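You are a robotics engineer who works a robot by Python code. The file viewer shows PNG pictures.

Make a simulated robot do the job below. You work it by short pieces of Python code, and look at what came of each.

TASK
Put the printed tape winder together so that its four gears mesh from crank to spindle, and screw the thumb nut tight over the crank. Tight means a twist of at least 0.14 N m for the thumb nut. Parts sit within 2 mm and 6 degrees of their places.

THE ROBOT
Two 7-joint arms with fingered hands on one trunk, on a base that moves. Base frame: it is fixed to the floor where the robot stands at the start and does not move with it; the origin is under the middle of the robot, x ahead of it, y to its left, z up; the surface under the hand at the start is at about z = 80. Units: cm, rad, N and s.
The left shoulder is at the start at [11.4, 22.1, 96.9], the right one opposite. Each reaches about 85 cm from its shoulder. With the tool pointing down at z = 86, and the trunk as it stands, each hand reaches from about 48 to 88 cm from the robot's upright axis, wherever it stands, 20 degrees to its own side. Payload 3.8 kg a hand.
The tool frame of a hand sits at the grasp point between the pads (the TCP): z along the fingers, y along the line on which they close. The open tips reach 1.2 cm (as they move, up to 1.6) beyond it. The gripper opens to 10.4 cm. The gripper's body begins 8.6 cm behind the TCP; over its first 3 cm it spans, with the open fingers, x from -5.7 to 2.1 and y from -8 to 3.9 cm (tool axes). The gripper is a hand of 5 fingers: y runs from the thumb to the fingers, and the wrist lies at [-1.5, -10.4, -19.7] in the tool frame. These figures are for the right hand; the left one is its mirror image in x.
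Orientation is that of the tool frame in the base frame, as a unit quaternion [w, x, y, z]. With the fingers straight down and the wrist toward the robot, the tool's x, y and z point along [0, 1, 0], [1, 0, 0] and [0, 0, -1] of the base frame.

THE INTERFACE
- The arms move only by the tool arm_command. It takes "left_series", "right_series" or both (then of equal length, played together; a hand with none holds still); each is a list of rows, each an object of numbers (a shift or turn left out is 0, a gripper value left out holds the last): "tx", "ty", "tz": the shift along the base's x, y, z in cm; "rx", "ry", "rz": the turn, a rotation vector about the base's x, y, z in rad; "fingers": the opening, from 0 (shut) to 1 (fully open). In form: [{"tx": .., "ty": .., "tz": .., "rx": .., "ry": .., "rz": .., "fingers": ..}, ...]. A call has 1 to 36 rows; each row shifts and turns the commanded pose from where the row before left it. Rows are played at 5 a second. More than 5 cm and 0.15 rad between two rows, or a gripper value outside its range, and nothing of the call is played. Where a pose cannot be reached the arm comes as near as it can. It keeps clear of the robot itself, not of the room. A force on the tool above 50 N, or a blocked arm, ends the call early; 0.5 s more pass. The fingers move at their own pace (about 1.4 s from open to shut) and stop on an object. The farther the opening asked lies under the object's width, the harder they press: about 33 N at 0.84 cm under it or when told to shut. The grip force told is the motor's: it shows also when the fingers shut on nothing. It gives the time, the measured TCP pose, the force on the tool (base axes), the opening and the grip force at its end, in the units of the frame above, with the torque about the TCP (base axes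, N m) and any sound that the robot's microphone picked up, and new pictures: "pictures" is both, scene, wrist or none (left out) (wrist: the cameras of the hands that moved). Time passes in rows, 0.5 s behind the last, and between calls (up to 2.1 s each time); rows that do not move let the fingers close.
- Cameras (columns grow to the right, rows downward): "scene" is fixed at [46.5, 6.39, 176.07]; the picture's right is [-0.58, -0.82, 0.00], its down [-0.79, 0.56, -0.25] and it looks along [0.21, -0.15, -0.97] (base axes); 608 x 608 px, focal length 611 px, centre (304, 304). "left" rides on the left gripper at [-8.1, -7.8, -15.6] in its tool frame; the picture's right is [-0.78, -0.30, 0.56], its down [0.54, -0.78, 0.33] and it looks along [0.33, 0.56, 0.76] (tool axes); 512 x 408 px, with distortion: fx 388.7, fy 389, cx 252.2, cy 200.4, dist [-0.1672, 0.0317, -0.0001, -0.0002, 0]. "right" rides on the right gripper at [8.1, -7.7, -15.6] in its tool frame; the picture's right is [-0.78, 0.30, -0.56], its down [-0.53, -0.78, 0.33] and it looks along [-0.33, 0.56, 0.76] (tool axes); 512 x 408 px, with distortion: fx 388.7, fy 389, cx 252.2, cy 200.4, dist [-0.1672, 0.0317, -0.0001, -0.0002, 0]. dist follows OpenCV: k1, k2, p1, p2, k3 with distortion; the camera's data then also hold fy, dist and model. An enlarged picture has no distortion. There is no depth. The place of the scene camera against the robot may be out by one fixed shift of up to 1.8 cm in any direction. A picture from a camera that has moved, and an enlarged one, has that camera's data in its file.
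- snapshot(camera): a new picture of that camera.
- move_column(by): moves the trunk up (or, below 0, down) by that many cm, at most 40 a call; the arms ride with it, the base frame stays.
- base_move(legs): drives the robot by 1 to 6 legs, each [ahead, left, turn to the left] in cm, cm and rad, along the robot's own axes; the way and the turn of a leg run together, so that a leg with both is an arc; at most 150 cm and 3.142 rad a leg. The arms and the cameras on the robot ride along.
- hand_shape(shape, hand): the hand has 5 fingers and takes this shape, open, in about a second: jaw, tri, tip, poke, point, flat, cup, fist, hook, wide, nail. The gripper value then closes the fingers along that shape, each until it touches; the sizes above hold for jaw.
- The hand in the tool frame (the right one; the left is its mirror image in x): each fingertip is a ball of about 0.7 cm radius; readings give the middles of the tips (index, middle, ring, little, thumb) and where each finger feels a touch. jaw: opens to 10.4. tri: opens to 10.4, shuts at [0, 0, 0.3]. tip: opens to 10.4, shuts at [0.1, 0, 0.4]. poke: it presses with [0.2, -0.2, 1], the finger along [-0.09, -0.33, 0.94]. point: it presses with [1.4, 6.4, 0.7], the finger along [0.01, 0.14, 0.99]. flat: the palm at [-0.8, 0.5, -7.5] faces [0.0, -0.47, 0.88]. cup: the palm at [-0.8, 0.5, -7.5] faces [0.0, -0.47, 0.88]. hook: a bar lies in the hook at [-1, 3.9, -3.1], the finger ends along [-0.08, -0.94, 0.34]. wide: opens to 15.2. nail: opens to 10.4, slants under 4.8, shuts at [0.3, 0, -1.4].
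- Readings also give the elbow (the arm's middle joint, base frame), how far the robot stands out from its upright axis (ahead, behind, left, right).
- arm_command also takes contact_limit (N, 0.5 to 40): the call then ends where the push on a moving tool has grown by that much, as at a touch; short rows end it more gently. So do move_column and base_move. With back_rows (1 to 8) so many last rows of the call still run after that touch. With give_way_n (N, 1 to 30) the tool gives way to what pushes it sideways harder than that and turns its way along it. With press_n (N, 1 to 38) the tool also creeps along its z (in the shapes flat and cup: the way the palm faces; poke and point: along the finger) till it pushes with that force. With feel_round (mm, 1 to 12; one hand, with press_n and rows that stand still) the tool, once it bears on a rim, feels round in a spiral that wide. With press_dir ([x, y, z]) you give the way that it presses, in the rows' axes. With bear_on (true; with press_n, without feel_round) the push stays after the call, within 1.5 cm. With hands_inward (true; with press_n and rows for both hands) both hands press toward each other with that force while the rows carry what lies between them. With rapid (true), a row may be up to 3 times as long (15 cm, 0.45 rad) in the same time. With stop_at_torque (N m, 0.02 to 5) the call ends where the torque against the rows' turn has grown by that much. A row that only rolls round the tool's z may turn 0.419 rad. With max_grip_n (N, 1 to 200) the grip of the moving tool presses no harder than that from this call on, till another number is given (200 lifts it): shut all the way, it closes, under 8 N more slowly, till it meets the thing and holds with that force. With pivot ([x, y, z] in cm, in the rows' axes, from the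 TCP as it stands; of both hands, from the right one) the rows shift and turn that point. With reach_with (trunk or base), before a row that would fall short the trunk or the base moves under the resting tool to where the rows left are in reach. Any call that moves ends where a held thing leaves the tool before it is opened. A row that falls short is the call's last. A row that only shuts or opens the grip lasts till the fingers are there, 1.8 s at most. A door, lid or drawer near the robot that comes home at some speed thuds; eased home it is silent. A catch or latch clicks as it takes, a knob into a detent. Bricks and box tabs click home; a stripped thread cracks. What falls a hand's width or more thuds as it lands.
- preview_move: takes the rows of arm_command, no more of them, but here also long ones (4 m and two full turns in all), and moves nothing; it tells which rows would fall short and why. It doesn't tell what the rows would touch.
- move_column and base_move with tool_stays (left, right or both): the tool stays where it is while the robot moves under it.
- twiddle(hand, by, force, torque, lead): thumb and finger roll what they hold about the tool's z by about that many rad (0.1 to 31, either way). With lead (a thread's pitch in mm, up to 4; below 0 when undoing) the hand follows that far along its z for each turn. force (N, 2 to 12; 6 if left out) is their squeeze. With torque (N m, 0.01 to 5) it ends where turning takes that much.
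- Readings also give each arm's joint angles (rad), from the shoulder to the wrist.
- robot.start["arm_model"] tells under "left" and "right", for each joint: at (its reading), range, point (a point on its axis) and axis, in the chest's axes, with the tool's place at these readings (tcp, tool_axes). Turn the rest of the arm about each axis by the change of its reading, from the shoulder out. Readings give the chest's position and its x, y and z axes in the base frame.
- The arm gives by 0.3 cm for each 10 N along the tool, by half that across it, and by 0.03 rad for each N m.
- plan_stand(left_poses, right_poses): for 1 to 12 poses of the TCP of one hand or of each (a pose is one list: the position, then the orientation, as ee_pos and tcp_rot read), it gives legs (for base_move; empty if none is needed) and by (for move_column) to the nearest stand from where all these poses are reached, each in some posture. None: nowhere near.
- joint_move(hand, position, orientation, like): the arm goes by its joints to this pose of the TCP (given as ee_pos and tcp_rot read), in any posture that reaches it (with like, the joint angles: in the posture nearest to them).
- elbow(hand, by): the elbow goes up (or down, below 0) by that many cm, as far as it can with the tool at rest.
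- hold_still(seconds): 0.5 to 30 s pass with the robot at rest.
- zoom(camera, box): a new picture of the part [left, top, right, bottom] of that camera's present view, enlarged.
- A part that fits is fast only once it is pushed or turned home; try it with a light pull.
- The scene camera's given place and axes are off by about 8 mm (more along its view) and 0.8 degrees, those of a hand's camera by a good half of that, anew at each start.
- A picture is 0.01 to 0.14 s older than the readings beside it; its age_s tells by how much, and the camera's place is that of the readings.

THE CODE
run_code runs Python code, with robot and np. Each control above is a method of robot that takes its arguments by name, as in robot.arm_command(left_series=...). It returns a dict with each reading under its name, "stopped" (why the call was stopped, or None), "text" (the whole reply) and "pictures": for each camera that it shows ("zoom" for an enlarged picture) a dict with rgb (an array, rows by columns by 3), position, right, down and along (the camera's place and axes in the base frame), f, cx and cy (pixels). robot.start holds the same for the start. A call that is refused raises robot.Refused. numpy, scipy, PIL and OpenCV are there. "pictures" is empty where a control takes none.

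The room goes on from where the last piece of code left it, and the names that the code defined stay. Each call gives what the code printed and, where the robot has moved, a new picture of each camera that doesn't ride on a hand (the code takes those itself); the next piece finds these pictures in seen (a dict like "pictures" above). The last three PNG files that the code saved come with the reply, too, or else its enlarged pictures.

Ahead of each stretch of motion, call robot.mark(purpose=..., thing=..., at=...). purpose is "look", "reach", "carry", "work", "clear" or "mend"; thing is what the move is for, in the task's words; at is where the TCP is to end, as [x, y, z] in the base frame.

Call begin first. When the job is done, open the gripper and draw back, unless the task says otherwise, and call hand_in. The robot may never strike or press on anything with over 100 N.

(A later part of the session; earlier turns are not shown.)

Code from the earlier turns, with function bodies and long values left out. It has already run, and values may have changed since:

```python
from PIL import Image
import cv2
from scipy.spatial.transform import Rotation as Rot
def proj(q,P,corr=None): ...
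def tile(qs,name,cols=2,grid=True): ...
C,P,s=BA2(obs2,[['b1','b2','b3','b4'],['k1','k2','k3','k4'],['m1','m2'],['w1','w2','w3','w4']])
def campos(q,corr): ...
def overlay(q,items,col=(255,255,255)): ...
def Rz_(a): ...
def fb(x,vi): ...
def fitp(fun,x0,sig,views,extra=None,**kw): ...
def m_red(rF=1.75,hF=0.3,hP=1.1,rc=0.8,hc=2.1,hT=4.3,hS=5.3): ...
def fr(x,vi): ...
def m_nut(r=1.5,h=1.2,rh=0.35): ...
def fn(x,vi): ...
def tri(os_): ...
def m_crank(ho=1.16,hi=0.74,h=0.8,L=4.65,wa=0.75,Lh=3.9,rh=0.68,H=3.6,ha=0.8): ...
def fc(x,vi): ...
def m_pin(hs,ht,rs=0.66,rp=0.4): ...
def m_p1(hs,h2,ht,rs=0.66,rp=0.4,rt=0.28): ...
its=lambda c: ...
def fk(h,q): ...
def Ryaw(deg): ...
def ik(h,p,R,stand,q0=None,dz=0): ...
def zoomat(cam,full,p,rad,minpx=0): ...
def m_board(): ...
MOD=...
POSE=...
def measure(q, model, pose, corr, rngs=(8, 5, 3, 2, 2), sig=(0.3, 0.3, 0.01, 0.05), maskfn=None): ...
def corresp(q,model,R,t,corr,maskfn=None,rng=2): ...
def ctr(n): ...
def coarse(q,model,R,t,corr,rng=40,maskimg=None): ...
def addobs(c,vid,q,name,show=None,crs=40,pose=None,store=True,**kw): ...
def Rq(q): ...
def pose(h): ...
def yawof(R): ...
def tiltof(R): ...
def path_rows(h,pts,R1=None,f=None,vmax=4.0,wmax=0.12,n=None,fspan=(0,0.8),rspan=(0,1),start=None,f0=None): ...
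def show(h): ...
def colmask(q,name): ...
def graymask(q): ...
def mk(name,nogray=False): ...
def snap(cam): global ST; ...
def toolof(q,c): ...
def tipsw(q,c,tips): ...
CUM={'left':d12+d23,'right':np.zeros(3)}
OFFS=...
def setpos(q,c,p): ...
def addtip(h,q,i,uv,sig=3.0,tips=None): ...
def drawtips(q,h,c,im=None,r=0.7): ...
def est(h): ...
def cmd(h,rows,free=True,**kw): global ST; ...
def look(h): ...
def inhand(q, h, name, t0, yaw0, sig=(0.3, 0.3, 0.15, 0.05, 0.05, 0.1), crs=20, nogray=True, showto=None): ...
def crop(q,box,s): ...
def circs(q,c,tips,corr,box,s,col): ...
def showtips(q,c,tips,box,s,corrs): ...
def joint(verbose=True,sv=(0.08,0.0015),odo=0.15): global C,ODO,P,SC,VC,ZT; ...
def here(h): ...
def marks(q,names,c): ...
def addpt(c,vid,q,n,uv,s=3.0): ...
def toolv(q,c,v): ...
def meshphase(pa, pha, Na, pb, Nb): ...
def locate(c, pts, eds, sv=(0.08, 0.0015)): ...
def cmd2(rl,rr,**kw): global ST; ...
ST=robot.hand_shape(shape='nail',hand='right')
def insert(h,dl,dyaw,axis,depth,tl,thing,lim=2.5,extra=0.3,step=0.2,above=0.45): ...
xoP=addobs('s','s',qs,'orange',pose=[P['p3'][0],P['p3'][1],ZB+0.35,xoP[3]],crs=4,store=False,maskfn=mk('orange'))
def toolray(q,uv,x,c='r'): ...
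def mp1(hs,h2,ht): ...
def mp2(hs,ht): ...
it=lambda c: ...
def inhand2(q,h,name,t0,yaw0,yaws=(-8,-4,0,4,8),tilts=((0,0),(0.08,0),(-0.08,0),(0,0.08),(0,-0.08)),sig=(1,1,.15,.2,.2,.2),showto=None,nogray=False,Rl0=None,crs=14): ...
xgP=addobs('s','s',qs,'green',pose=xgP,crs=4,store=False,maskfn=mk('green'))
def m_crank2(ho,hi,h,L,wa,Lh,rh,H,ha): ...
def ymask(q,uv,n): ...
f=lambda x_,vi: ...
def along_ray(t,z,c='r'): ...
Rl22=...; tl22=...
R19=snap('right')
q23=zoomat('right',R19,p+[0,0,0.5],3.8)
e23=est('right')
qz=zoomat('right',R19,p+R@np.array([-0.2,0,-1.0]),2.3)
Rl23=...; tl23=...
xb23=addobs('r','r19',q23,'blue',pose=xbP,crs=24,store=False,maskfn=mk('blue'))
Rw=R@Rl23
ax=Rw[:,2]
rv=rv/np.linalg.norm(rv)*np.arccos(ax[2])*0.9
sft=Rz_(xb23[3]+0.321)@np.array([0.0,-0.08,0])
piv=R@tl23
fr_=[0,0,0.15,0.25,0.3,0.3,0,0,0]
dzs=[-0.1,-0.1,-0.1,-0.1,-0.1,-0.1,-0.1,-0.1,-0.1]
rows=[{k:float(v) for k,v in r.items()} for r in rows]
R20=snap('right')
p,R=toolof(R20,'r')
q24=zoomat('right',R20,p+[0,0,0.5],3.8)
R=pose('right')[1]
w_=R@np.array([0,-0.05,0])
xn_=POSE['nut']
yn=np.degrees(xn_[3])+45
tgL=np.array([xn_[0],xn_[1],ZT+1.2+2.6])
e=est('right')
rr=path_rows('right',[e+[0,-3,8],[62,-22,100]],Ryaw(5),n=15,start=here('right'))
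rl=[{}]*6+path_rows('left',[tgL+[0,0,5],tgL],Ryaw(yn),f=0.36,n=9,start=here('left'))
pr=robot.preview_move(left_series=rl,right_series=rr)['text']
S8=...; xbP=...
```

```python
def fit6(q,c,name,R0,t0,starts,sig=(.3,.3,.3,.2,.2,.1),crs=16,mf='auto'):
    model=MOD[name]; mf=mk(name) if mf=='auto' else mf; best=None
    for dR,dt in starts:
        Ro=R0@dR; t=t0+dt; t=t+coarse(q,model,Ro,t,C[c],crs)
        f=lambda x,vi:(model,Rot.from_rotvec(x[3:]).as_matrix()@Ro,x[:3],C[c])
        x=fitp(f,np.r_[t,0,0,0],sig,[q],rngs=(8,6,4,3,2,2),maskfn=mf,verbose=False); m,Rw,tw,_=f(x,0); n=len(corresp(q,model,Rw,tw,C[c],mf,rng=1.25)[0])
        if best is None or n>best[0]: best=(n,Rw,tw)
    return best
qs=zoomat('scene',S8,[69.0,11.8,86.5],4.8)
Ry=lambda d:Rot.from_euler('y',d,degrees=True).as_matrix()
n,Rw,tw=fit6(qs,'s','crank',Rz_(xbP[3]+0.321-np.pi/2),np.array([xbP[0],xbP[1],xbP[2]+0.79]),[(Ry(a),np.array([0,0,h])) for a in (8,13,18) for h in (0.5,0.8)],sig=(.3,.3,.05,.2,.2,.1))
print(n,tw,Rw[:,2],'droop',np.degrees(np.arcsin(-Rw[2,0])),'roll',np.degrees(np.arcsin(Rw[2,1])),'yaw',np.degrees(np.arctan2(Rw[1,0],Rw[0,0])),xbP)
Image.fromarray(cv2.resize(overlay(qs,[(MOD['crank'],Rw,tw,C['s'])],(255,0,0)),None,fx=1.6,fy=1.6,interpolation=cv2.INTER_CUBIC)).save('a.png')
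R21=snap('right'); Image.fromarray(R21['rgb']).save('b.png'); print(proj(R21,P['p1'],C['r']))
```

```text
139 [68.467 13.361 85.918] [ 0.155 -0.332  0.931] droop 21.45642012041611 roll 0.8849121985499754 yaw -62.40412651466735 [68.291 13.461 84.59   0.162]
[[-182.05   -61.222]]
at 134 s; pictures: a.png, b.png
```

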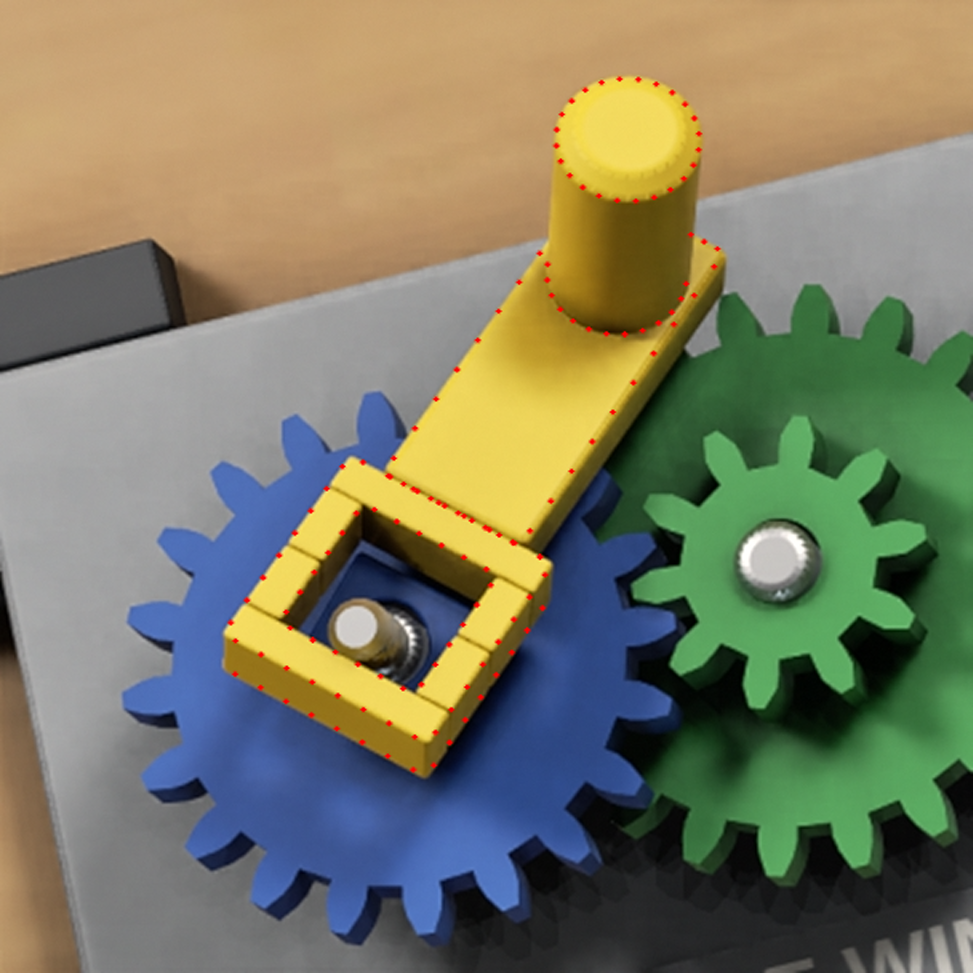

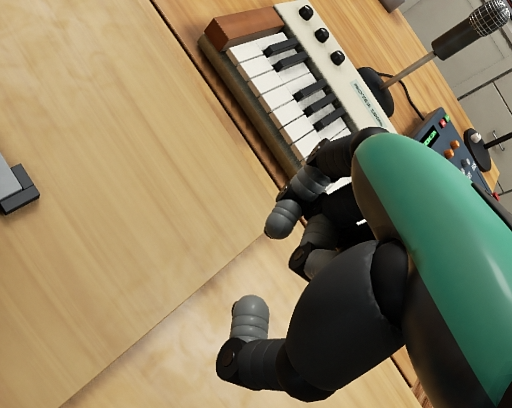

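```python
# true height from the rim contact, along the scene ray
cs_=campos(qs,C['s']); zt_=xbP[2]+0.79+2.5*np.tan(np.radians(21.5)); tc=cs_+(tw-cs_)*(zt_-cs_[2])/(tw[2]-cs_[2]); Rcr=Rw.copy(); print(tc)
hp=tc+Rcr@np.array([4.21,0,2.55]); ycr=np.degrees(np.arctan2(Rcr[1,0],Rcr[0,0])); nrm=Rz_(np.radians(ycr))@np.array([0,1.,0])
Rn=Rot.from_rotvec(nrm*np.radians(11)).as_matrix()@Ryaw(ycr+90); TIP=np.array([-0.03,-0.03,0.3])
tgH=hp-Rn@TIP; hov=tgH+Rcr[:,2]*2.6; print(hp,tgH,hov,Rn[:,2])
robot.mark(purpose='mend',thing='crank',at=list(tgH))
e=est('left'); rows=path_rows('left',[e+[0,-1,8],hov+[0,1,5],hov],Rn,f=0.3,vmax=3.5,start=here('left')); print(len(rows))
pr=robot.preview_move(left_series=rows)['text']; print(pr)
if pr.startswith('every'):
    cmd('left',rows); L17=look('left'); Image.fromarray(L17['rgb']).save('b.png')
    q25=zoomat('left',L17,tc+Rcr@np.array([2.6,0,1]),4.6); e25=est('left'); setpos(q25,'l',e25)
    Image.fromarray(cv2.resize(drawtips(q25,'left',C['l'],overlay(q25,[(MOD['crank'],Rcr,tc,C['l']),(MOD['green'],Rz_(xgP[3]),xgP[:3],C['l'])],(255,0,0))),None,fx=2,fy=2,interpolation=cv2.INTER_CUBIC)).save('a.png')
```

```text
[68.359 13.328 86.364]
[70.568  9.009 87.197] [70.608  8.998 87.498] [71.01   8.136 89.917] [-0.088  0.169 -0.982]
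11
every row is in reach
left fingertips at the last pose, as now bent (base frame): [[72.9, 9.2, 89.7], [70.4, 7.8, 94.9], [69.5, 9.0, 96.0], [69.0, 9.7, 96.9], [68.3, 6.8, 89.8]]
left pos [70.76  8.12 90.03] yaw 27.29 tilt [9.699 5.111] F [0.2, -0.4, -0.7] T [0.01, 0.0, 0.01] w 3.28 grip 0.1 tips [0.01, 2.31, 0.44] [-0.01, -2.45, 0.27] stopped None
    left joints allow a turn about the tool's z of: [2.618, -0.873]
   est [70.974  8.133 89.933]
   cam-derived [70.798  8.094 90.142] est [70.952  8.128 89.959]
at 137 s; pictures: scene, b.png, a.png
```

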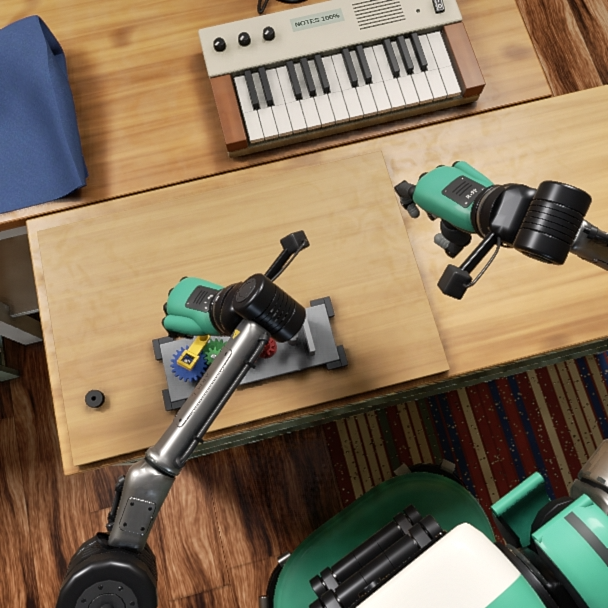

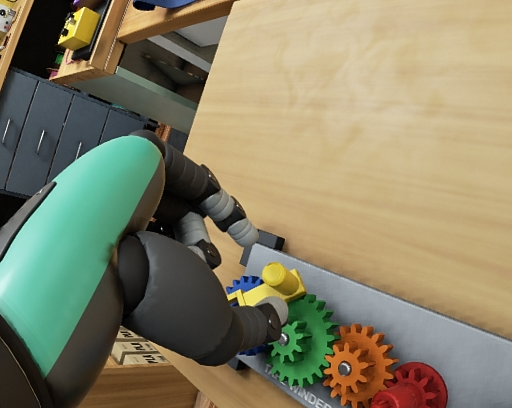

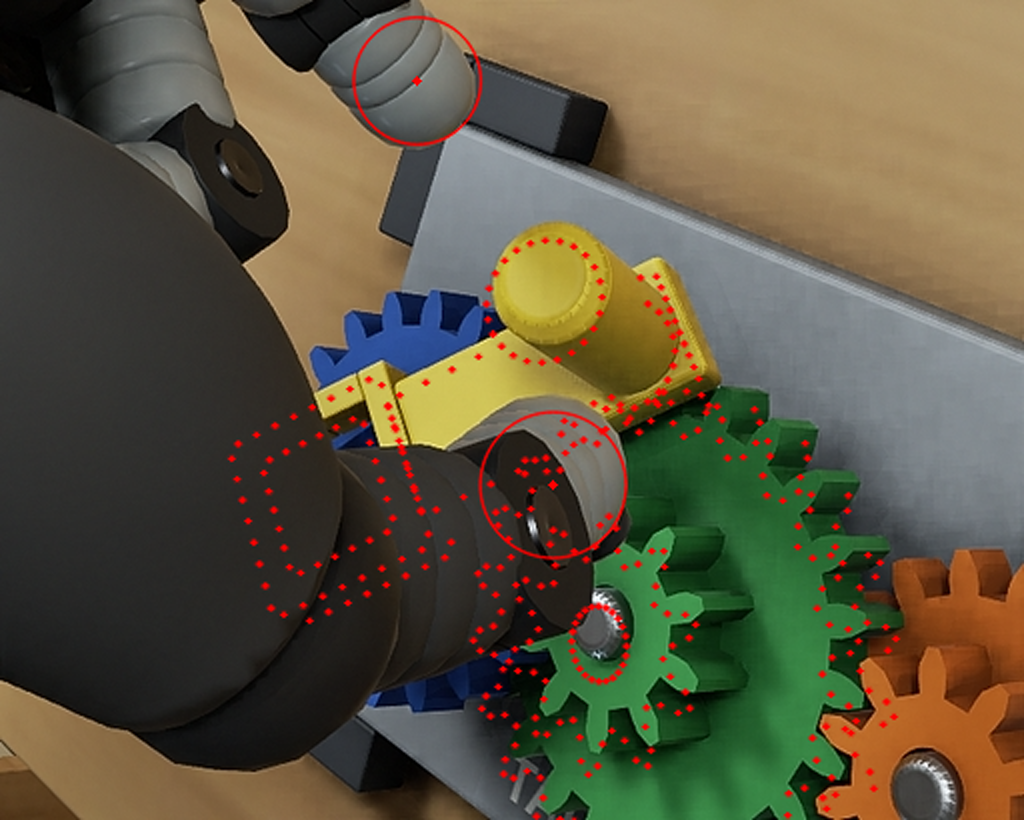

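```python
qo=zoomat('left',L17,xoP[:3]+[0,0,1],3.2); qg=zoomat('left',L17,xgP[:3]+[0,0,1],3.6); qb1=zoomat('left',L17,P['b1'],1.8); qpp=zoomat('left',L17,P['p2'],1.0); qp3=zoomat('left',L17,P['p3'],1.0)
for q in (qo,qg,qb1,qpp,qp3): setpos(q,'l',e25)
sh=[]
xo25=addobs('l','l17',qo,'orange',sh,pose=xoP,crs=30,store=False,maskfn=mk('orange')); xg25=addobs('l','l17',qg,'green',sh,pose=xgP,crs=30,store=False,maskfn=mk('green'))
tile([marks(qb1,['b1'],C['l']),marks(qpp,['p2'],C['l']),marks(qp3,['p3'],C['l'])]+sh,'a.png',3)
```

```text
l l17 orange 183 [65.763  6.105 82.765 -1.017] d [ 0.191 -0.063 -0.005  0.   ]
l l17 green 165 [67.176  9.826 83.669 -0.638] d [ 0.249 -0.103 -0.002 -0.009]
b1 [242.129 219.251]
p2 [239.201 235.814]
p3 [242.007 233.739]
at 137 s; pictures: a.png
```

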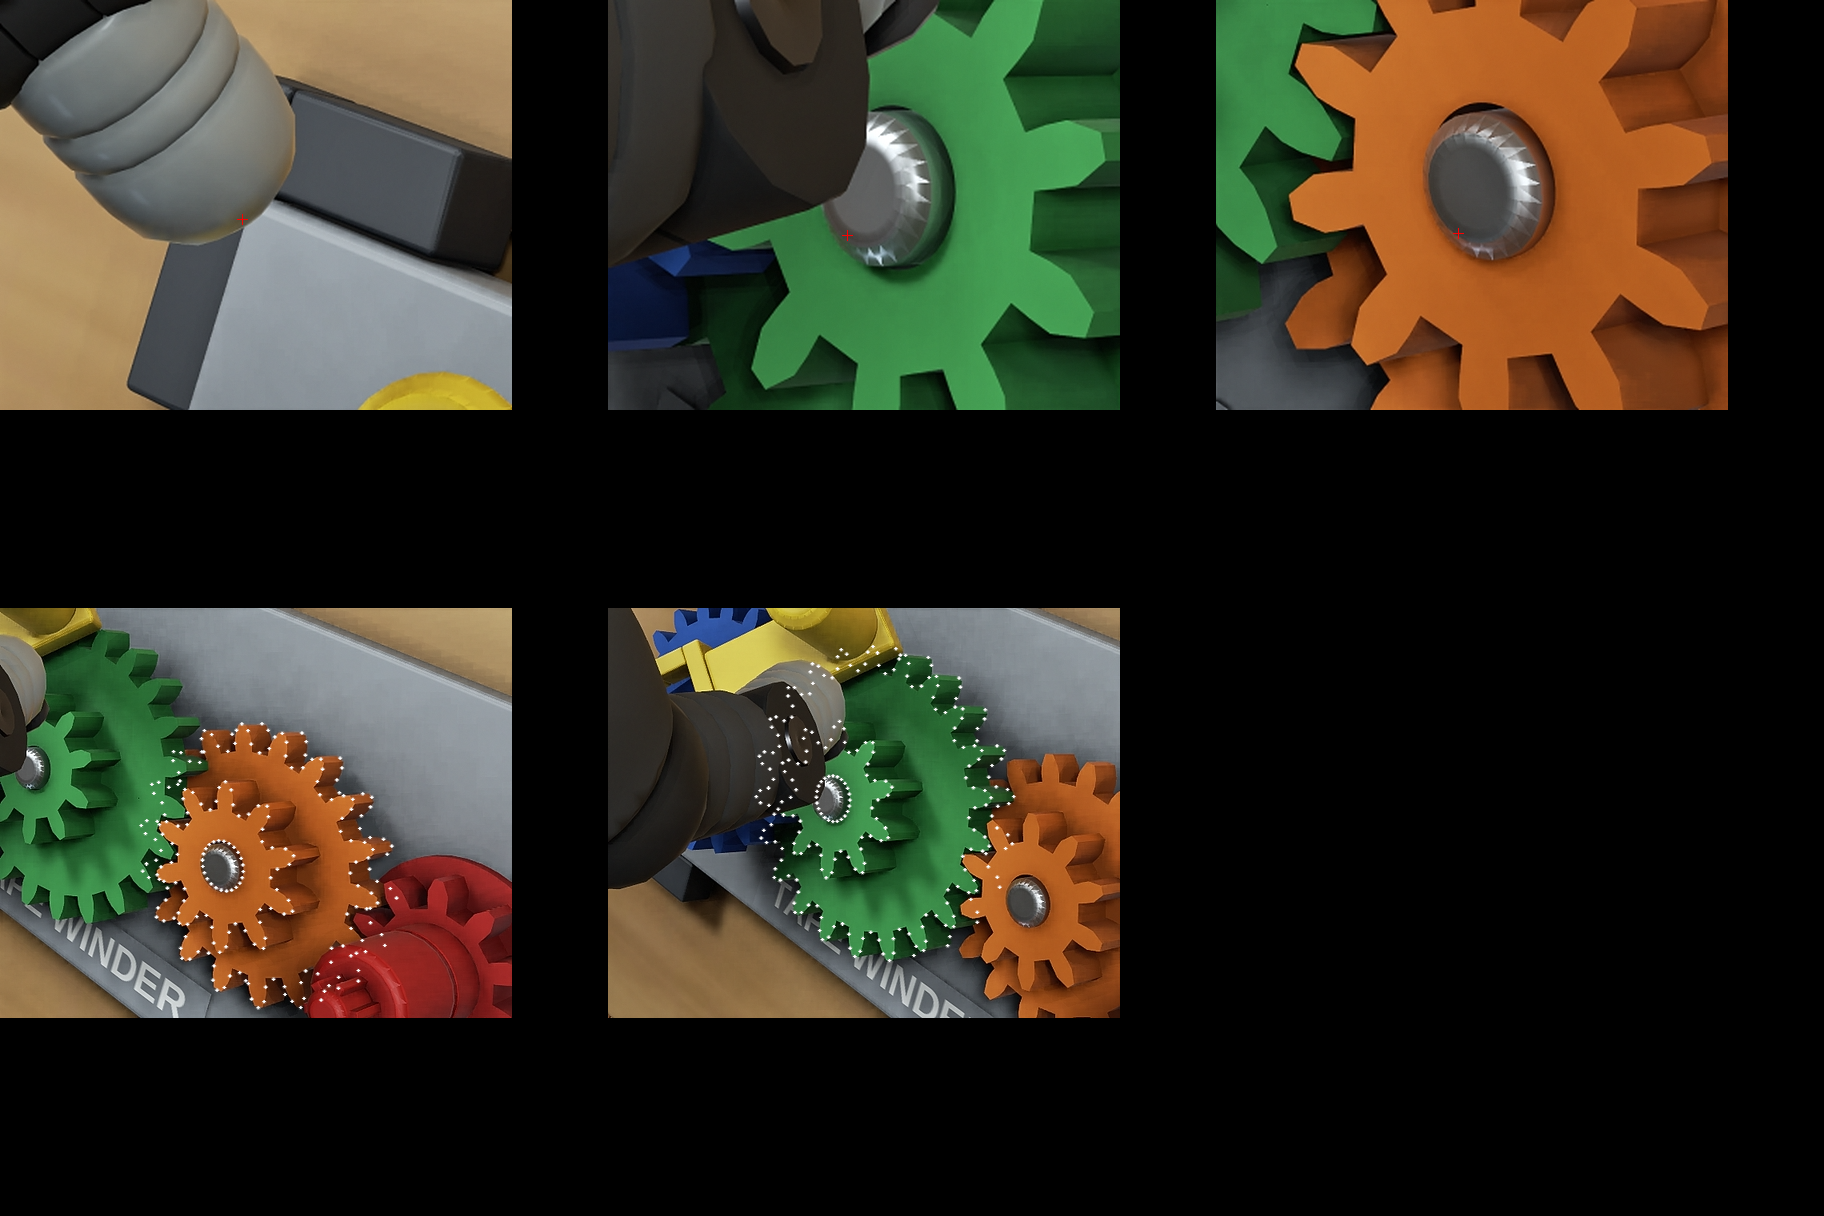

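```python
qs2=zoomat('scene',snap('scene'),[68.3,12.5,86],4.5)  # present scene (partly hidden)
qsA=qs  # unobstructed picture of the tipped crank
def onray(c_,p_,z): return c_+(p_-c_)*(z-c_[2])/(p_[2]-c_[2])
cS=campos(qs,C['s'])
gP=np.r_[onray(cS,xgP[:3],P['p2'][2]-1.98),xg25[3]]; oP=np.r_[onray(cS,xoP[:3],P['p3'][2]-1.98),xo25[3]]; print(gP,oP,P['p2'],P['p3'])
v25=locate('l',[(qpp,P['p2'],(258,188),5),(qp3,P['p3'],(260,183),3)],[(qg,'green',gP,xg25),(qo,'orange',oP,xo25)],sv=(0.15,0.0015))
pv,Rv=toolv(q25,'l',v25); print(pv,e25)
f=lambda x,vi:(MOD['crank'],Rot.from_rotvec(x[3:]).as_matrix()@Rcr,x[:3],[C['s'],C['l']+v25][vi])
x=fitp(f,np.r_[tc,0,0,0],[.3,.3,.3,.05,.05,.05],[qsA,q25],rngs=(8,6,4,3,2,2),maskfn=mk('crank',True))
_,Rcr2,tc2,_=f(x,0); print(tc2,'droop',np.degrees(np.arcsin(-Rcr2[2,0])),'roll',np.degrees(np.arcsin(Rcr2[2,1])),'yaw',np.degrees(np.arctan2(Rcr2[1,0],Rcr2[0,0])))
Image.fromarray(cv2.resize(overlay(q25,[f(x,1)],(255,0,0)),None,fx=2,fy=2,interpolation=cv2.INTER_CUBIC)).save('a.png')
ycr=np.arctan2(Rcr2[1,0],Rcr2[0,0]); bP=onray(cS,xbP[:3],gP[2]+0.9); print('blue',bP,P['p1'])
for pt_ in ([0,0,0],[0.752,0,0],[-0.752,0,0],[2.4,0,0],[2.7,0,0],[4.98,0,0],[4.98,-.76,0],[4.21,0,2.55]):
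    print(pt_,Rz_(ycr).T@(tc2+Rcr2@np.array(pt_,float)-bP)-[0,0,0.79])
```

```text
[66.903  9.925 83.781 -0.638] [65.542  6.169 82.919 -1.017] [66.93   9.899 85.761] [65.503  6.12  84.899]
view [-0.13   0.223 -0.08 ] [-0.653 -0.614 -0.112] cost 7.991026625911822 pt res [ 1.266 -0.296  0.9    1.412]
[70.699  8.213 90.061] [70.952  8.128 89.959]
n [128, 47] rms 0.46
[68.299 13.324 86.547] droop 22.10046662423975 roll 0.14829358864006909 yaw -62.82390620836368
blue [68.269 13.455 84.681] [68.246 13.453 87.608]
[0, 0, 0] [ 0.13  -0.033  1.075]
[0.752, 0, 0] [ 0.827 -0.033  0.792]
[-0.752, 0, 0] [-0.566 -0.033  1.358]
[2.4, 0, 0] [ 2.354 -0.033  0.172]
[2.7, 0, 0] [ 2.632 -0.033  0.059]
[4.98, 0, 0] [ 4.744 -0.033 -0.798]
[4.98, -0.76, 0] [ 4.744 -0.793 -0.8  ]
[4.21, 0, 2.55] [ 4.99  -0.04   1.854]
at 137 s; pictures: a.png
```

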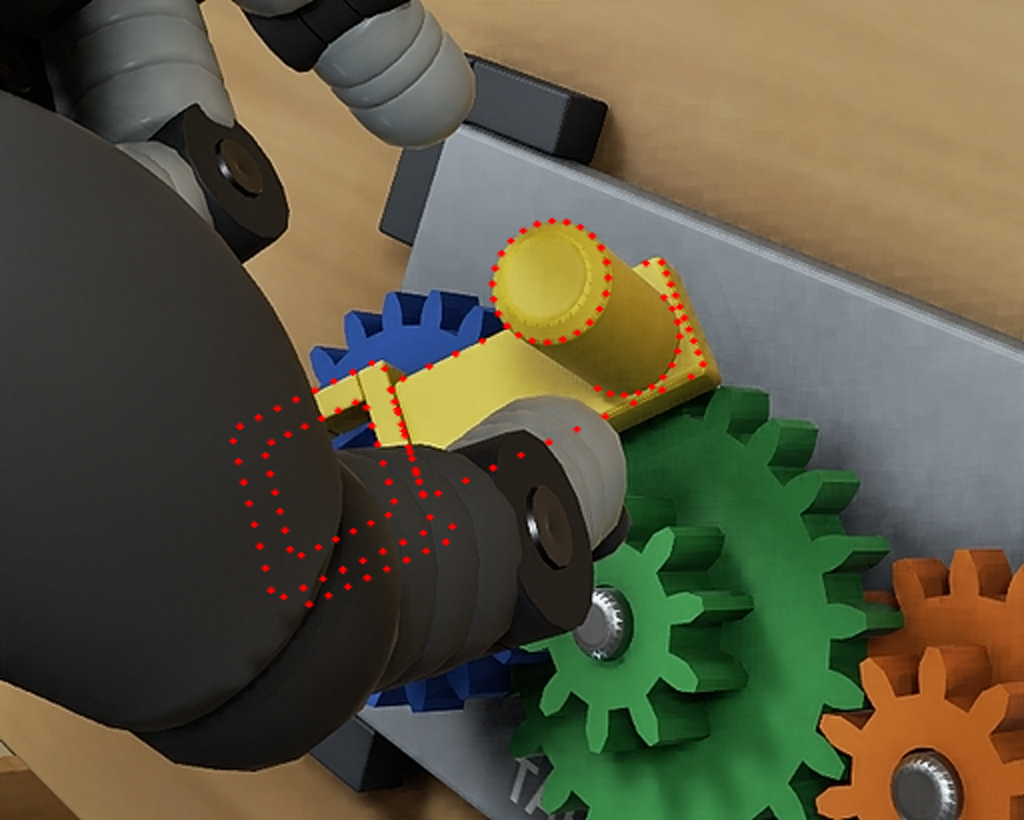

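```python
hp=tc2+Rcr2@np.array([4.21,0,2.55]); TIP=np.array([-0.02,-0.02,0.3]); d=hp-(pv+Rv@TIP); e=est('left'); print(d)
MAPOFF=pv-e  # map minus my running estimate
robot.mark(purpose='mend',thing='crank',at=list(hp-Rv@TIP))
rows=path_rows('left',[e+d+Rcr2[:,2]*1.6,e+d],f=0.24,n=6,start=here('left'))
cmd('left',rows)
L18=look('left'); p,R=toolof(L18,'l'); q26=zoomat('left',L18,p+R@np.array([0.8,0,1.0]),3.8)
tlh,Rlh=inhand2(q26,'left','crank',Rv.T@(tc2-(pv+d)),0,Rl0=Rv.T@Rcr2,yaws=(0,),tilts=((0,0),),sig=(1,1,.05,.005,.005,.005),showto='a.png',nogray=True)
print('handle point in tool',tlh+Rlh@np.array([4.21,0,2.55]))
```

```text
[-0.151  0.759 -2.437]
left pos [70.7   8.81 87.72] yaw 27.29 tilt [9.64  5.012] F [-0.2, 0.7, -1.5] T [-0.03, -0.02, -0.03] w 2.62 grip 0.0 tips [0.0, 1.93, 0.46] [0.01, -2.02, 0.32] stopped None
    left joints allow a turn about the tool's z of: [2.618, -1.047]
   est [70.79   8.879 87.544]
   cam-derived [70.746  8.849 87.808] est [70.785  8.876 87.57 ]
30 crank in tool [ 4.635 -0.076  2.002] axis in tool [-0.19  -0.005 -0.982] rel yaw -90.35 world [68.402 13.187 86.721] axis [ 0.168 -0.333  0.928]
handle point in tool [ 0.016 -0.114  0.301]
at 139 s; pictures: scene, a.png
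```

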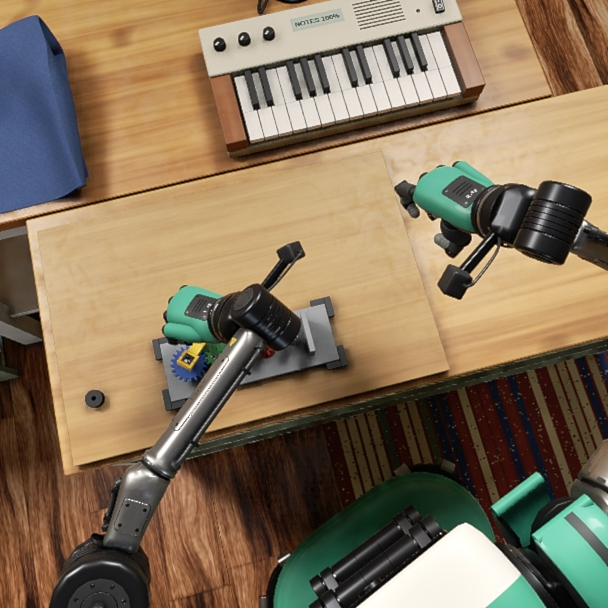

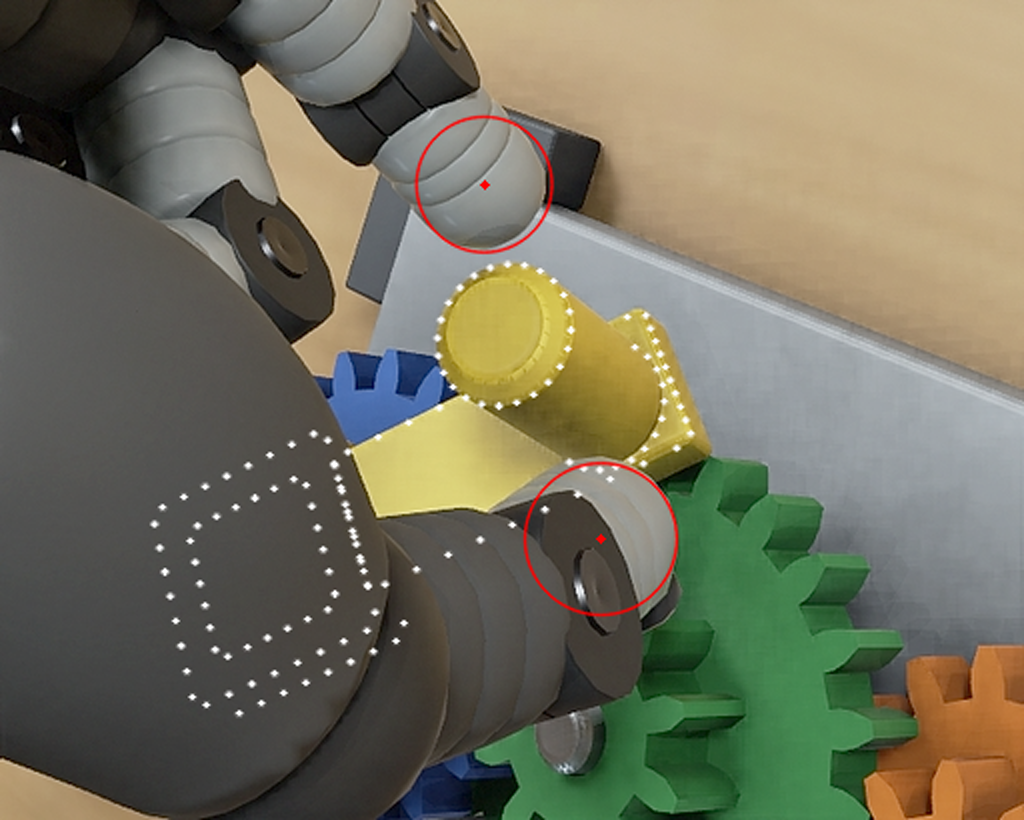

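```python
R=pose('left')[1]; d=R@np.array([0.02,-0.08,0])
cmd('left',[dict(tx=float(d[0]),ty=float(d[1]),fingers=0.19),dict(fingers=0.0)],max_grip_n=6)
def crank_scene(Rg,tg_,name='a.png',starts=None,sig=(.3,.3,.05,.1,.05,.1)):
    S_=snap('scene'); q=zoomat('scene',S_,[68.6,12.6,86.3],3.6)
    n,Rw,tw=fit6(q,'s','crank',Rg,np.array(tg_,float),starts or [(np.eye(3),np.zeros(3))],sig=sig,crs=10)
    xb_=addobs('s','s',q,'blue',pose=np.r_[bP,xbP[3]],crs=6,store=False,maskfn=mk('blue'))
    yc_=np.arctan2(Rw[1,0],Rw[0,0])
    print(n,'frame rel seat',Rz_(yc_).T@(tw-xb_[:3])-[0,0,0.79],'droop',np.degrees(np.arcsin(-Rw[2,0])),'roll',np.degrees(np.arcsin(Rw[2,1])),'yaw',np.degrees(yc_),'boss',np.degrees(xb_[3]+0.321)-90)
    tile([q,overlay(q,[(MOD['crank'],Rw,tw,C['s'])],(255,0,0))],name); return Rw,tw,xb_
Rw,tw,xb_=crank_scene(Rcr2,tc2,'a.png')
def hpath(th,xc,zc): t=np.radians(th); return np.array([xc+4.21*np.cos(t)+2.55*np.sin(t),0,zc-4.21*np.sin(t)+2.55*np.cos(t)])
way=[(22.1,0.13,1.075),(20.5,0.06,1.0),(18.5,0.01,0.92),(16,-0.01,0.8),(13,-0.01,0.65),(10,-0.01,0.5)]
def wayrows(way,yc_):
    rows=[]; R=pose('left')[1]; nrm=Rz_(yc_)@np.array([0,1.,0])
    for a,b in zip(way[:-1],way[1:]):
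        w_=nrm*np.radians(b[0]-a[0]); R2=Rot.from_rotvec(w_).as_matrix()@R; d=Rz_(yc_)@(hpath(*b)-hpath(*a))-(R2-R)@TIP; R=R2
        rows.append({k:float(v) for k,v in zip(('tx','ty','tz','rx','ry','rz'),np.r_[d,w_])})
    return rows
ycr=np.arctan2(Rcr2[1,0],Rcr2[0,0])
if abs(np.degrees(np.arcsin(-Rw[2,0]))-22)<3 and abs(np.degrees(np.arctan2(Rw[1,0],Rw[0,0])-ycr))<3:
    cmd('left',wayrows(way,ycr),contact_limit=3)
    Rw,tw,xb_=crank_scene(Rz_(ycr)@Ry(10),bP+[0,0,0.79+0.5],'b.png',starts=[(Ry(a),np.array([0,0,a*0.047])) for a in (0,5,10)])
    L19=look('left'); Image.fromarray(L19['rgb']).save('c.png')
```

```text
left pos [70.59  8.54 87.7 ] yaw 27.29 tilt [9.699 5.111] F [-0.2, 0.4, 0.6] T [0.02, 0.04, 0.0] w 0.8 grip 6.0 tips [-0.11, 1.17, 0.51] [-0.01, -1.4, 0.35] stopped None
    left_touch: [[0.0, 0.59, 0.45], -, -, -, [0.12, -0.7, 0.34]]
    left joints allow a turn about the tool's z of: [2.618, -1.047]
   est [70.695  8.828 87.582]
s s blue 137 [68.275 13.455 84.68   0.147] d [ 0.006  0.    -0.001 -0.015]
84 frame rel seat [0.128 0.012 1.081] droop 22.198234890765104 roll 0.0050306274360160585 yaw -64.82723466087933 boss -63.20172785216921
left pos [70.19  9.18 88.07] yaw 27.22 tilt [-1.081 -0.012] F [0.0, 0.5, -0.9] T [0.0, -0.01, 0.01] w 1.06 grip 6.3 tips [-0.03, 1.13, 0.47] [-0.02, -1.28, 0.29] stopped None
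    left_touch: [[0.04, 0.69, 0.39], -, -, -, [0.07, -0.68, 0.16]]
    left joints allow a turn about the tool's z of: [2.967, -1.396]
   est [70.454  9.244 88.015]
s s blue 93 [68.22  13.483 84.681  0.129] d [-0.049  0.029 -0.001 -0.032]
27 frame rel seat [-0.005 -0.074  0.502] droop 9.992511460482229 roll -1.4604163015946225 yaw -64.70414883978141 boss -64.20416291189379
   cam-derived [70.361  9.13  88.093] est [70.447  9.236 88.021]
at 142 s; pictures: scene, a.png, b.png, c.png
```

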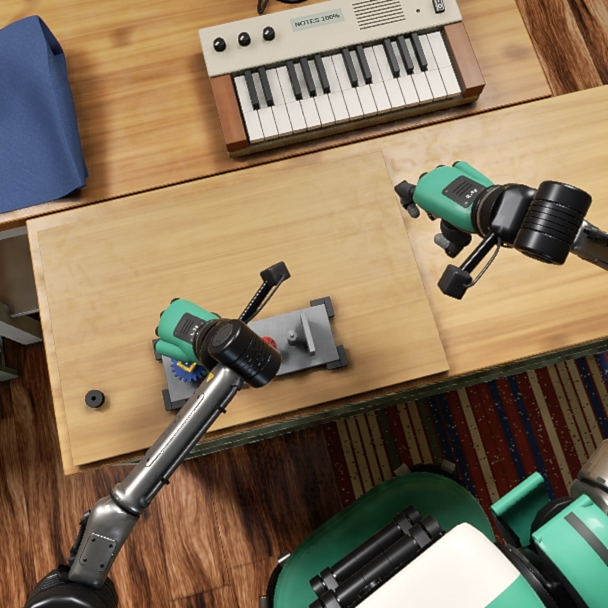

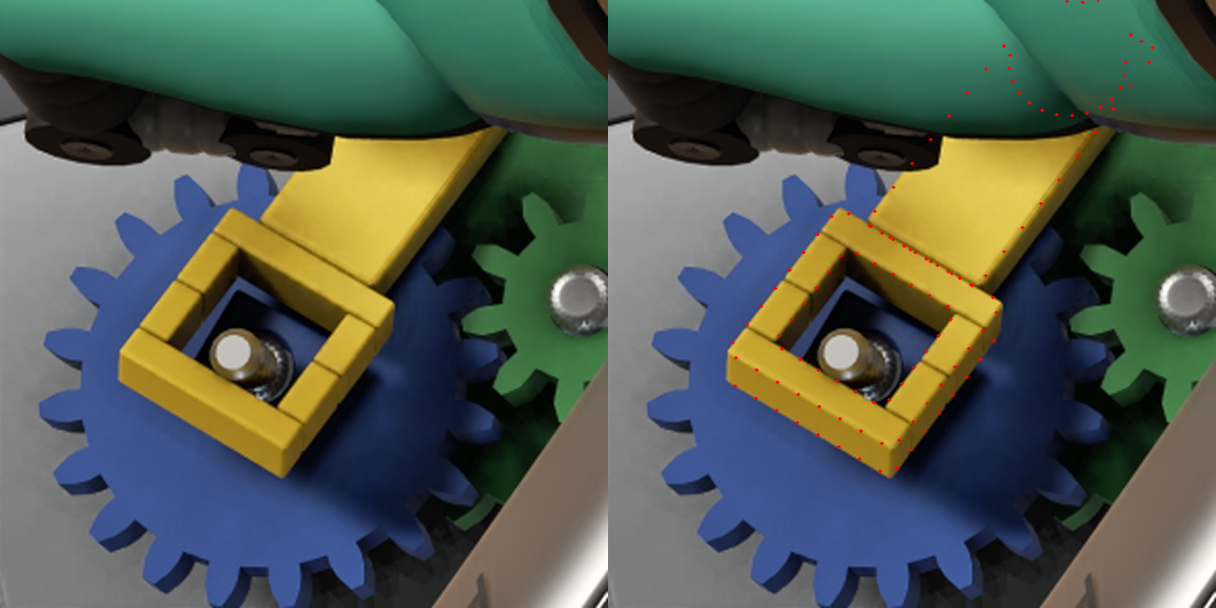

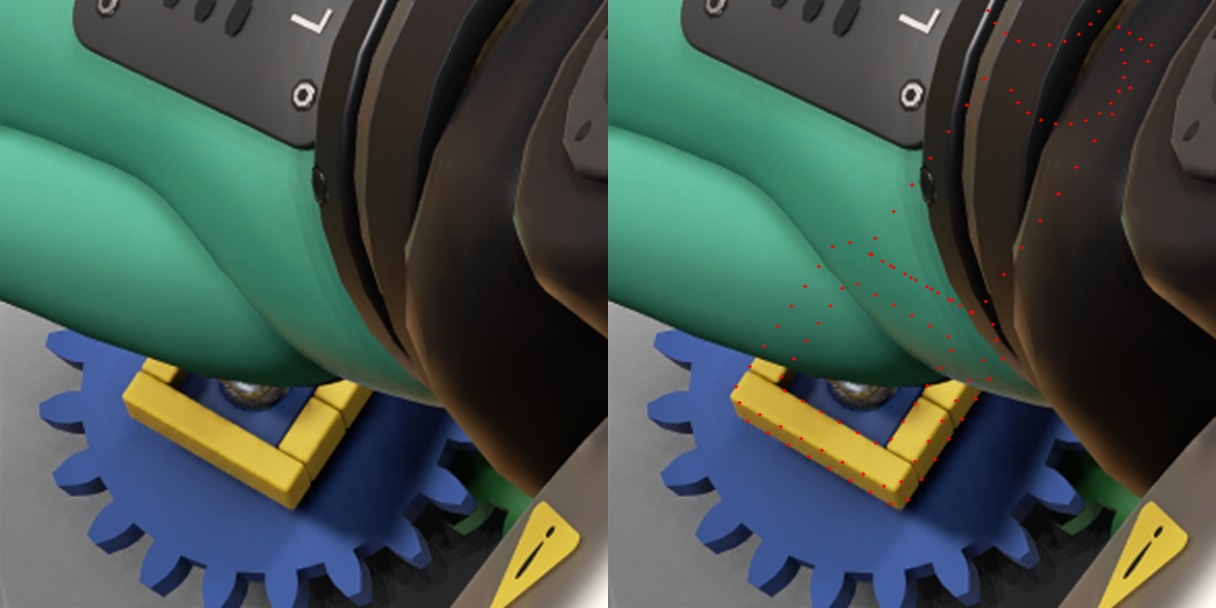

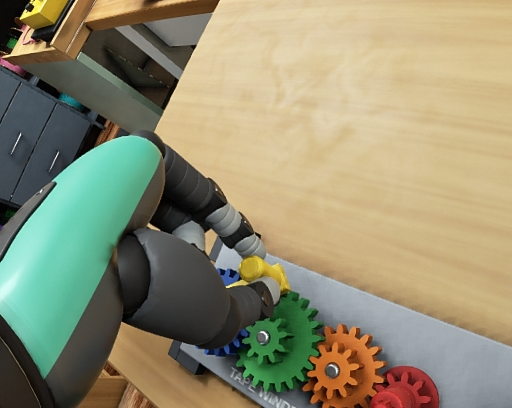

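```python
ycr=np.radians(-64.5)
way=[(10,-0.01,0.5),(7,-0.01,0.35),(4,-0.01,0.2),(1.5,0,0.07),(0,0,0.0),(-2,0.0,0.04),(-3.5,0.0,0.07)]
cmd('left',wayrows(way,ycr),contact_limit=3)
L20=look('left'); Image.fromarray(L20['rgb']).save('c.png'); e27=est('left')
p,R=toolof(L20,'l'); q27=zoomat('left',L20,p+R@np.array([0.5,-1.0,2.0]),4.2); qo=zoomat('left',L20,oP[:3]+[0,0,1],3.2); qg=zoomat('left',L20,gP[:3]+[0,0,1],3.6)
for q in (q27,qo,qg): setpos(q,'l',e27)
xo27=addobs('l','l20',qo,'orange',pose=oP,crs=30,store=False,maskfn=mk('orange')); xg27=addobs('l','l20',qg,'green',pose=gP,crs=30,store=False,maskfn=mk('green'))
v27=locate('l',[],[(qg,'green',np.r_[gP[:3],xg27[3]],xg27),(qo,'orange',np.r_[oP[:3],xo27[3]],xo27)],sv=(0.15,0.0015))
pv,Rv=toolv(q27,'l',v27); hpw=pv+Rv@TIP; print('pinch rel seat',Rz_(ycr).T@(hpw-bP)-[0,0,0.79],'wanted',hpath(*way[-1]))
Image.fromarray(cv2.resize(overlay(q27,[(MOD['crank'],Rz_(ycr)@Ry(-3.5),bP+[0,0,0.86],C['l']+v27)],(255,0,0)),None,fx=2,fy=2,interpolation=cv2.INTER_CUBIC)).save('a.png')
Image.fromarray(zoomat('scene',snap('scene'),[68.0,12,86.3],4.6)['rgb']).save('b.png')
```

```text
left pos [70.12  9.79 88.73] yaw 27.20 tilt [-13.348  -5.988] F [-0.1, 0.1, -0.6] T [-0.01, 0.01, 0.0] w 1.06 grip 6.1 tips [-0.03, 1.13, 0.47] [-0.02, -1.28, 0.29] stopped None
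    left_touch: [[-0.01, 0.74, 0.46], -, -, -, [0.12, -0.67, 0.18]]
    left joints allow a turn about the tool's z of: [4.014, -1.745]
   est [70.183  9.779 88.608]
   cam-derived [70.094  9.699 88.807] est [70.177  9.774 88.621]
l l20 orange 184 [65.594  6.221 82.913 -1.014] d [ 0.052  0.052 -0.006  0.003]
l l20 green 196 [66.97   9.954 83.774 -0.639] d [ 0.066  0.029 -0.008 -0.001]
view [ 0.015  0.013 -0.118] [-0.167 -0.055 -0.275] cost 1.832396941885929 pt res []
pinch rel seat [4.265 0.036 2.949] wanted [4.046 0.    2.872]
at 144 s; pictures: scene, c.png, a.png, b.png
```

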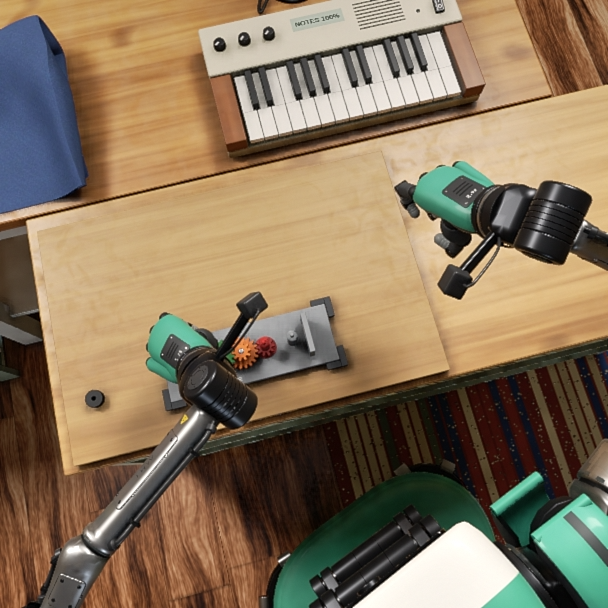

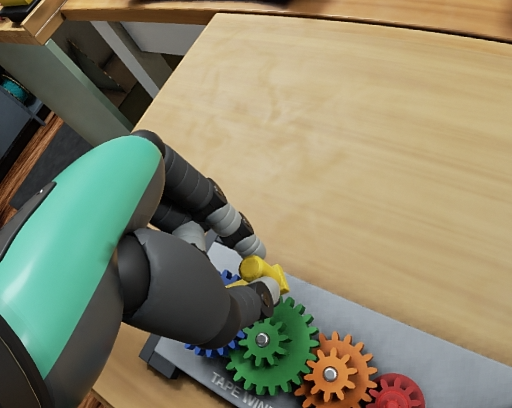

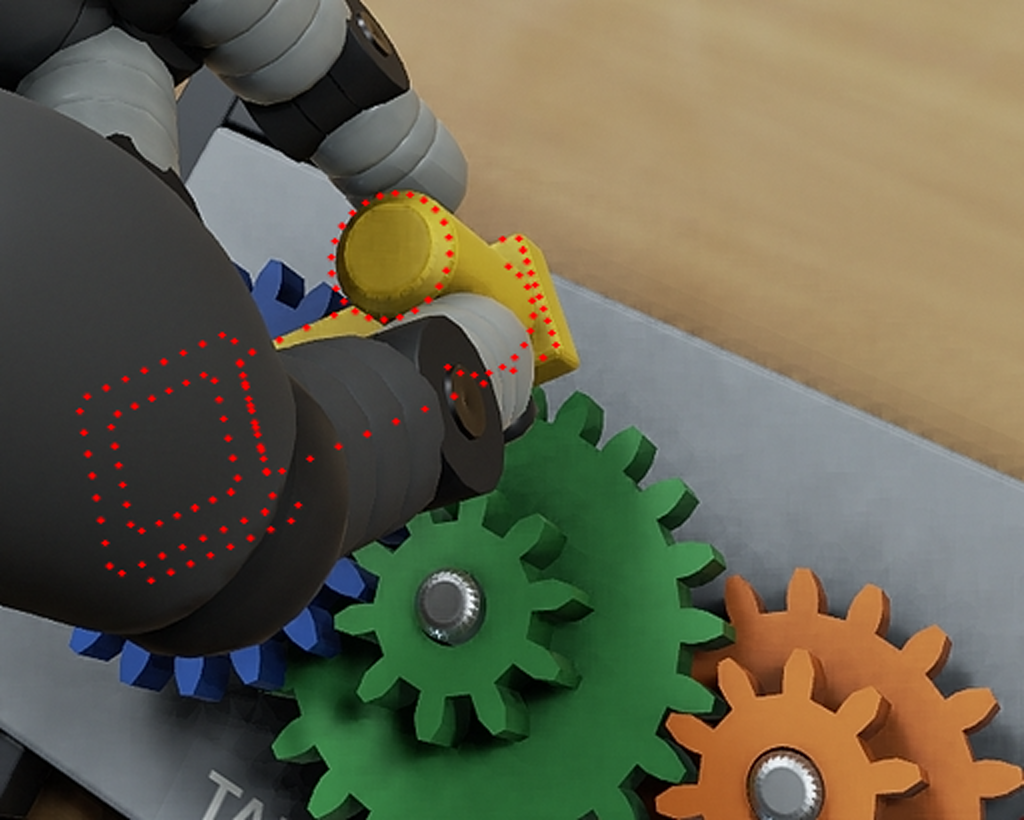

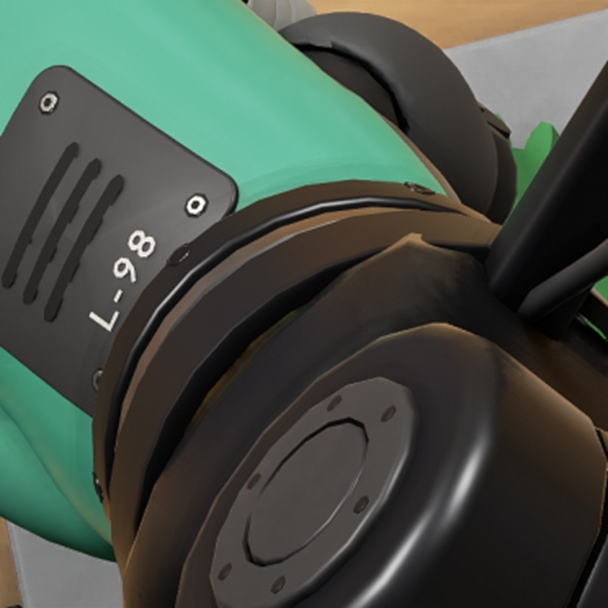

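```python
def arcrows(rel,angs,dz=None):
    # rel: TCP minus axis point
    rows=[]; r=np.array(rel,float)
    for i,a in enumerate(angs):
        r2=Rz_(np.radians(a))@r; d=r2-r; r=r2; rows.append(dict(tx=float(d[0]),ty=float(d[1]),tz=float(dz[i]) if dz is not None else 0.,rz=float(np.radians(a))))
    return rows,r
axp=np.r_[(bP[:2]+P['p1'][:2])/2,0]; rel=np.r_[pv[:2],0]-axp
rows,rel2=arcrows(rel,[-1.5,-2.5,-3,-3.5,-3.5,-3.5,-3,-2,-1.5])
robot.mark(purpose='mend',thing='crank',at=[float(a) for a in axp+rel2+[0,0,pv[2]]])
cmd('left',rows,contact_limit=4)
L21=look('left'); Image.fromarray(L21['rgb']).save('c.png'); e28=est('left')
p,R=toolof(L21,'l'); q28=zoomat('left',L21,p+R@np.array([0.5,-1.0,2.0]),4.2); qo=zoomat('left',L21,oP[:3]+[0,0,1],3.2); qg=zoomat('left',L21,gP[:3]+[0,0,1],3.6)
for q in (q28,qo,qg): setpos(q,'l',e28)
Image.fromarray(cv2.resize(q28['rgb'],None,fx=2,fy=2,interpolation=cv2.INTER_CUBIC)).save('a.png')
def phase_scan(c,q,name,pose,per,n=8,crs=16):
    best=None
    for k in range(n):
        ps=np.array(pose,float); ps[3]+=np.radians(per)*(k/n-0.5); ps[:3]+=coarse(q,MOD[name],Rz_(ps[3]),ps[:3],C[c],crs)
        x,co=measure(q,MOD[name],ps,C[c],rngs=(5,3,2,2),maskfn=mk(name)); m=len(corresp(q,MOD[name],Rz_(x[3]),x[:3],C[c],mk(name),rng=1.25)[0])
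        if best is None or m>best[0]: best=(m,x)
    print(name,best[0],best[1],'deg',np.degrees(best[1][3])); return best[1]
xg28=phase_scan('l',qg,'green',gP+[0,0,0,np.radians(36)],36,n=12)
print('green turned',np.degrees(xg28[3]-xg27[3]))
Image.fromarray(overlay(qg,[(MOD['green'],Rz_(xg28[3]),xg28[:3],C['l'])])).save('b.png')
```

```text
left pos [68.41  9.29 88.73] yaw 3.55 tilt [-14.535  -0.531] F [1.2, -0.7, -0.4] T [-0.01, -0.02, -0.01] w 0.81 grip 6.1 tips [-0.08, 1.26, 0.35] [0.05, -1.21, 0.32] stopped None
    left_touch: [[-0.02, 0.71, 0.43], -, -, -, [0.14, -0.59, 0.35]]
    left joints allow a turn about the tool's z of: [2.967, -2.443]
   est [68.491  9.339 88.628]
   cam-derived [68.426  9.19  88.902] est [68.487  9.33  88.644]
green 160 [66.949  9.949 83.776 -0.051] deg -2.9473610664458083
green turned 33.65107968155917
at 146 s; pictures: scene, c.png, a.png, b.png
```

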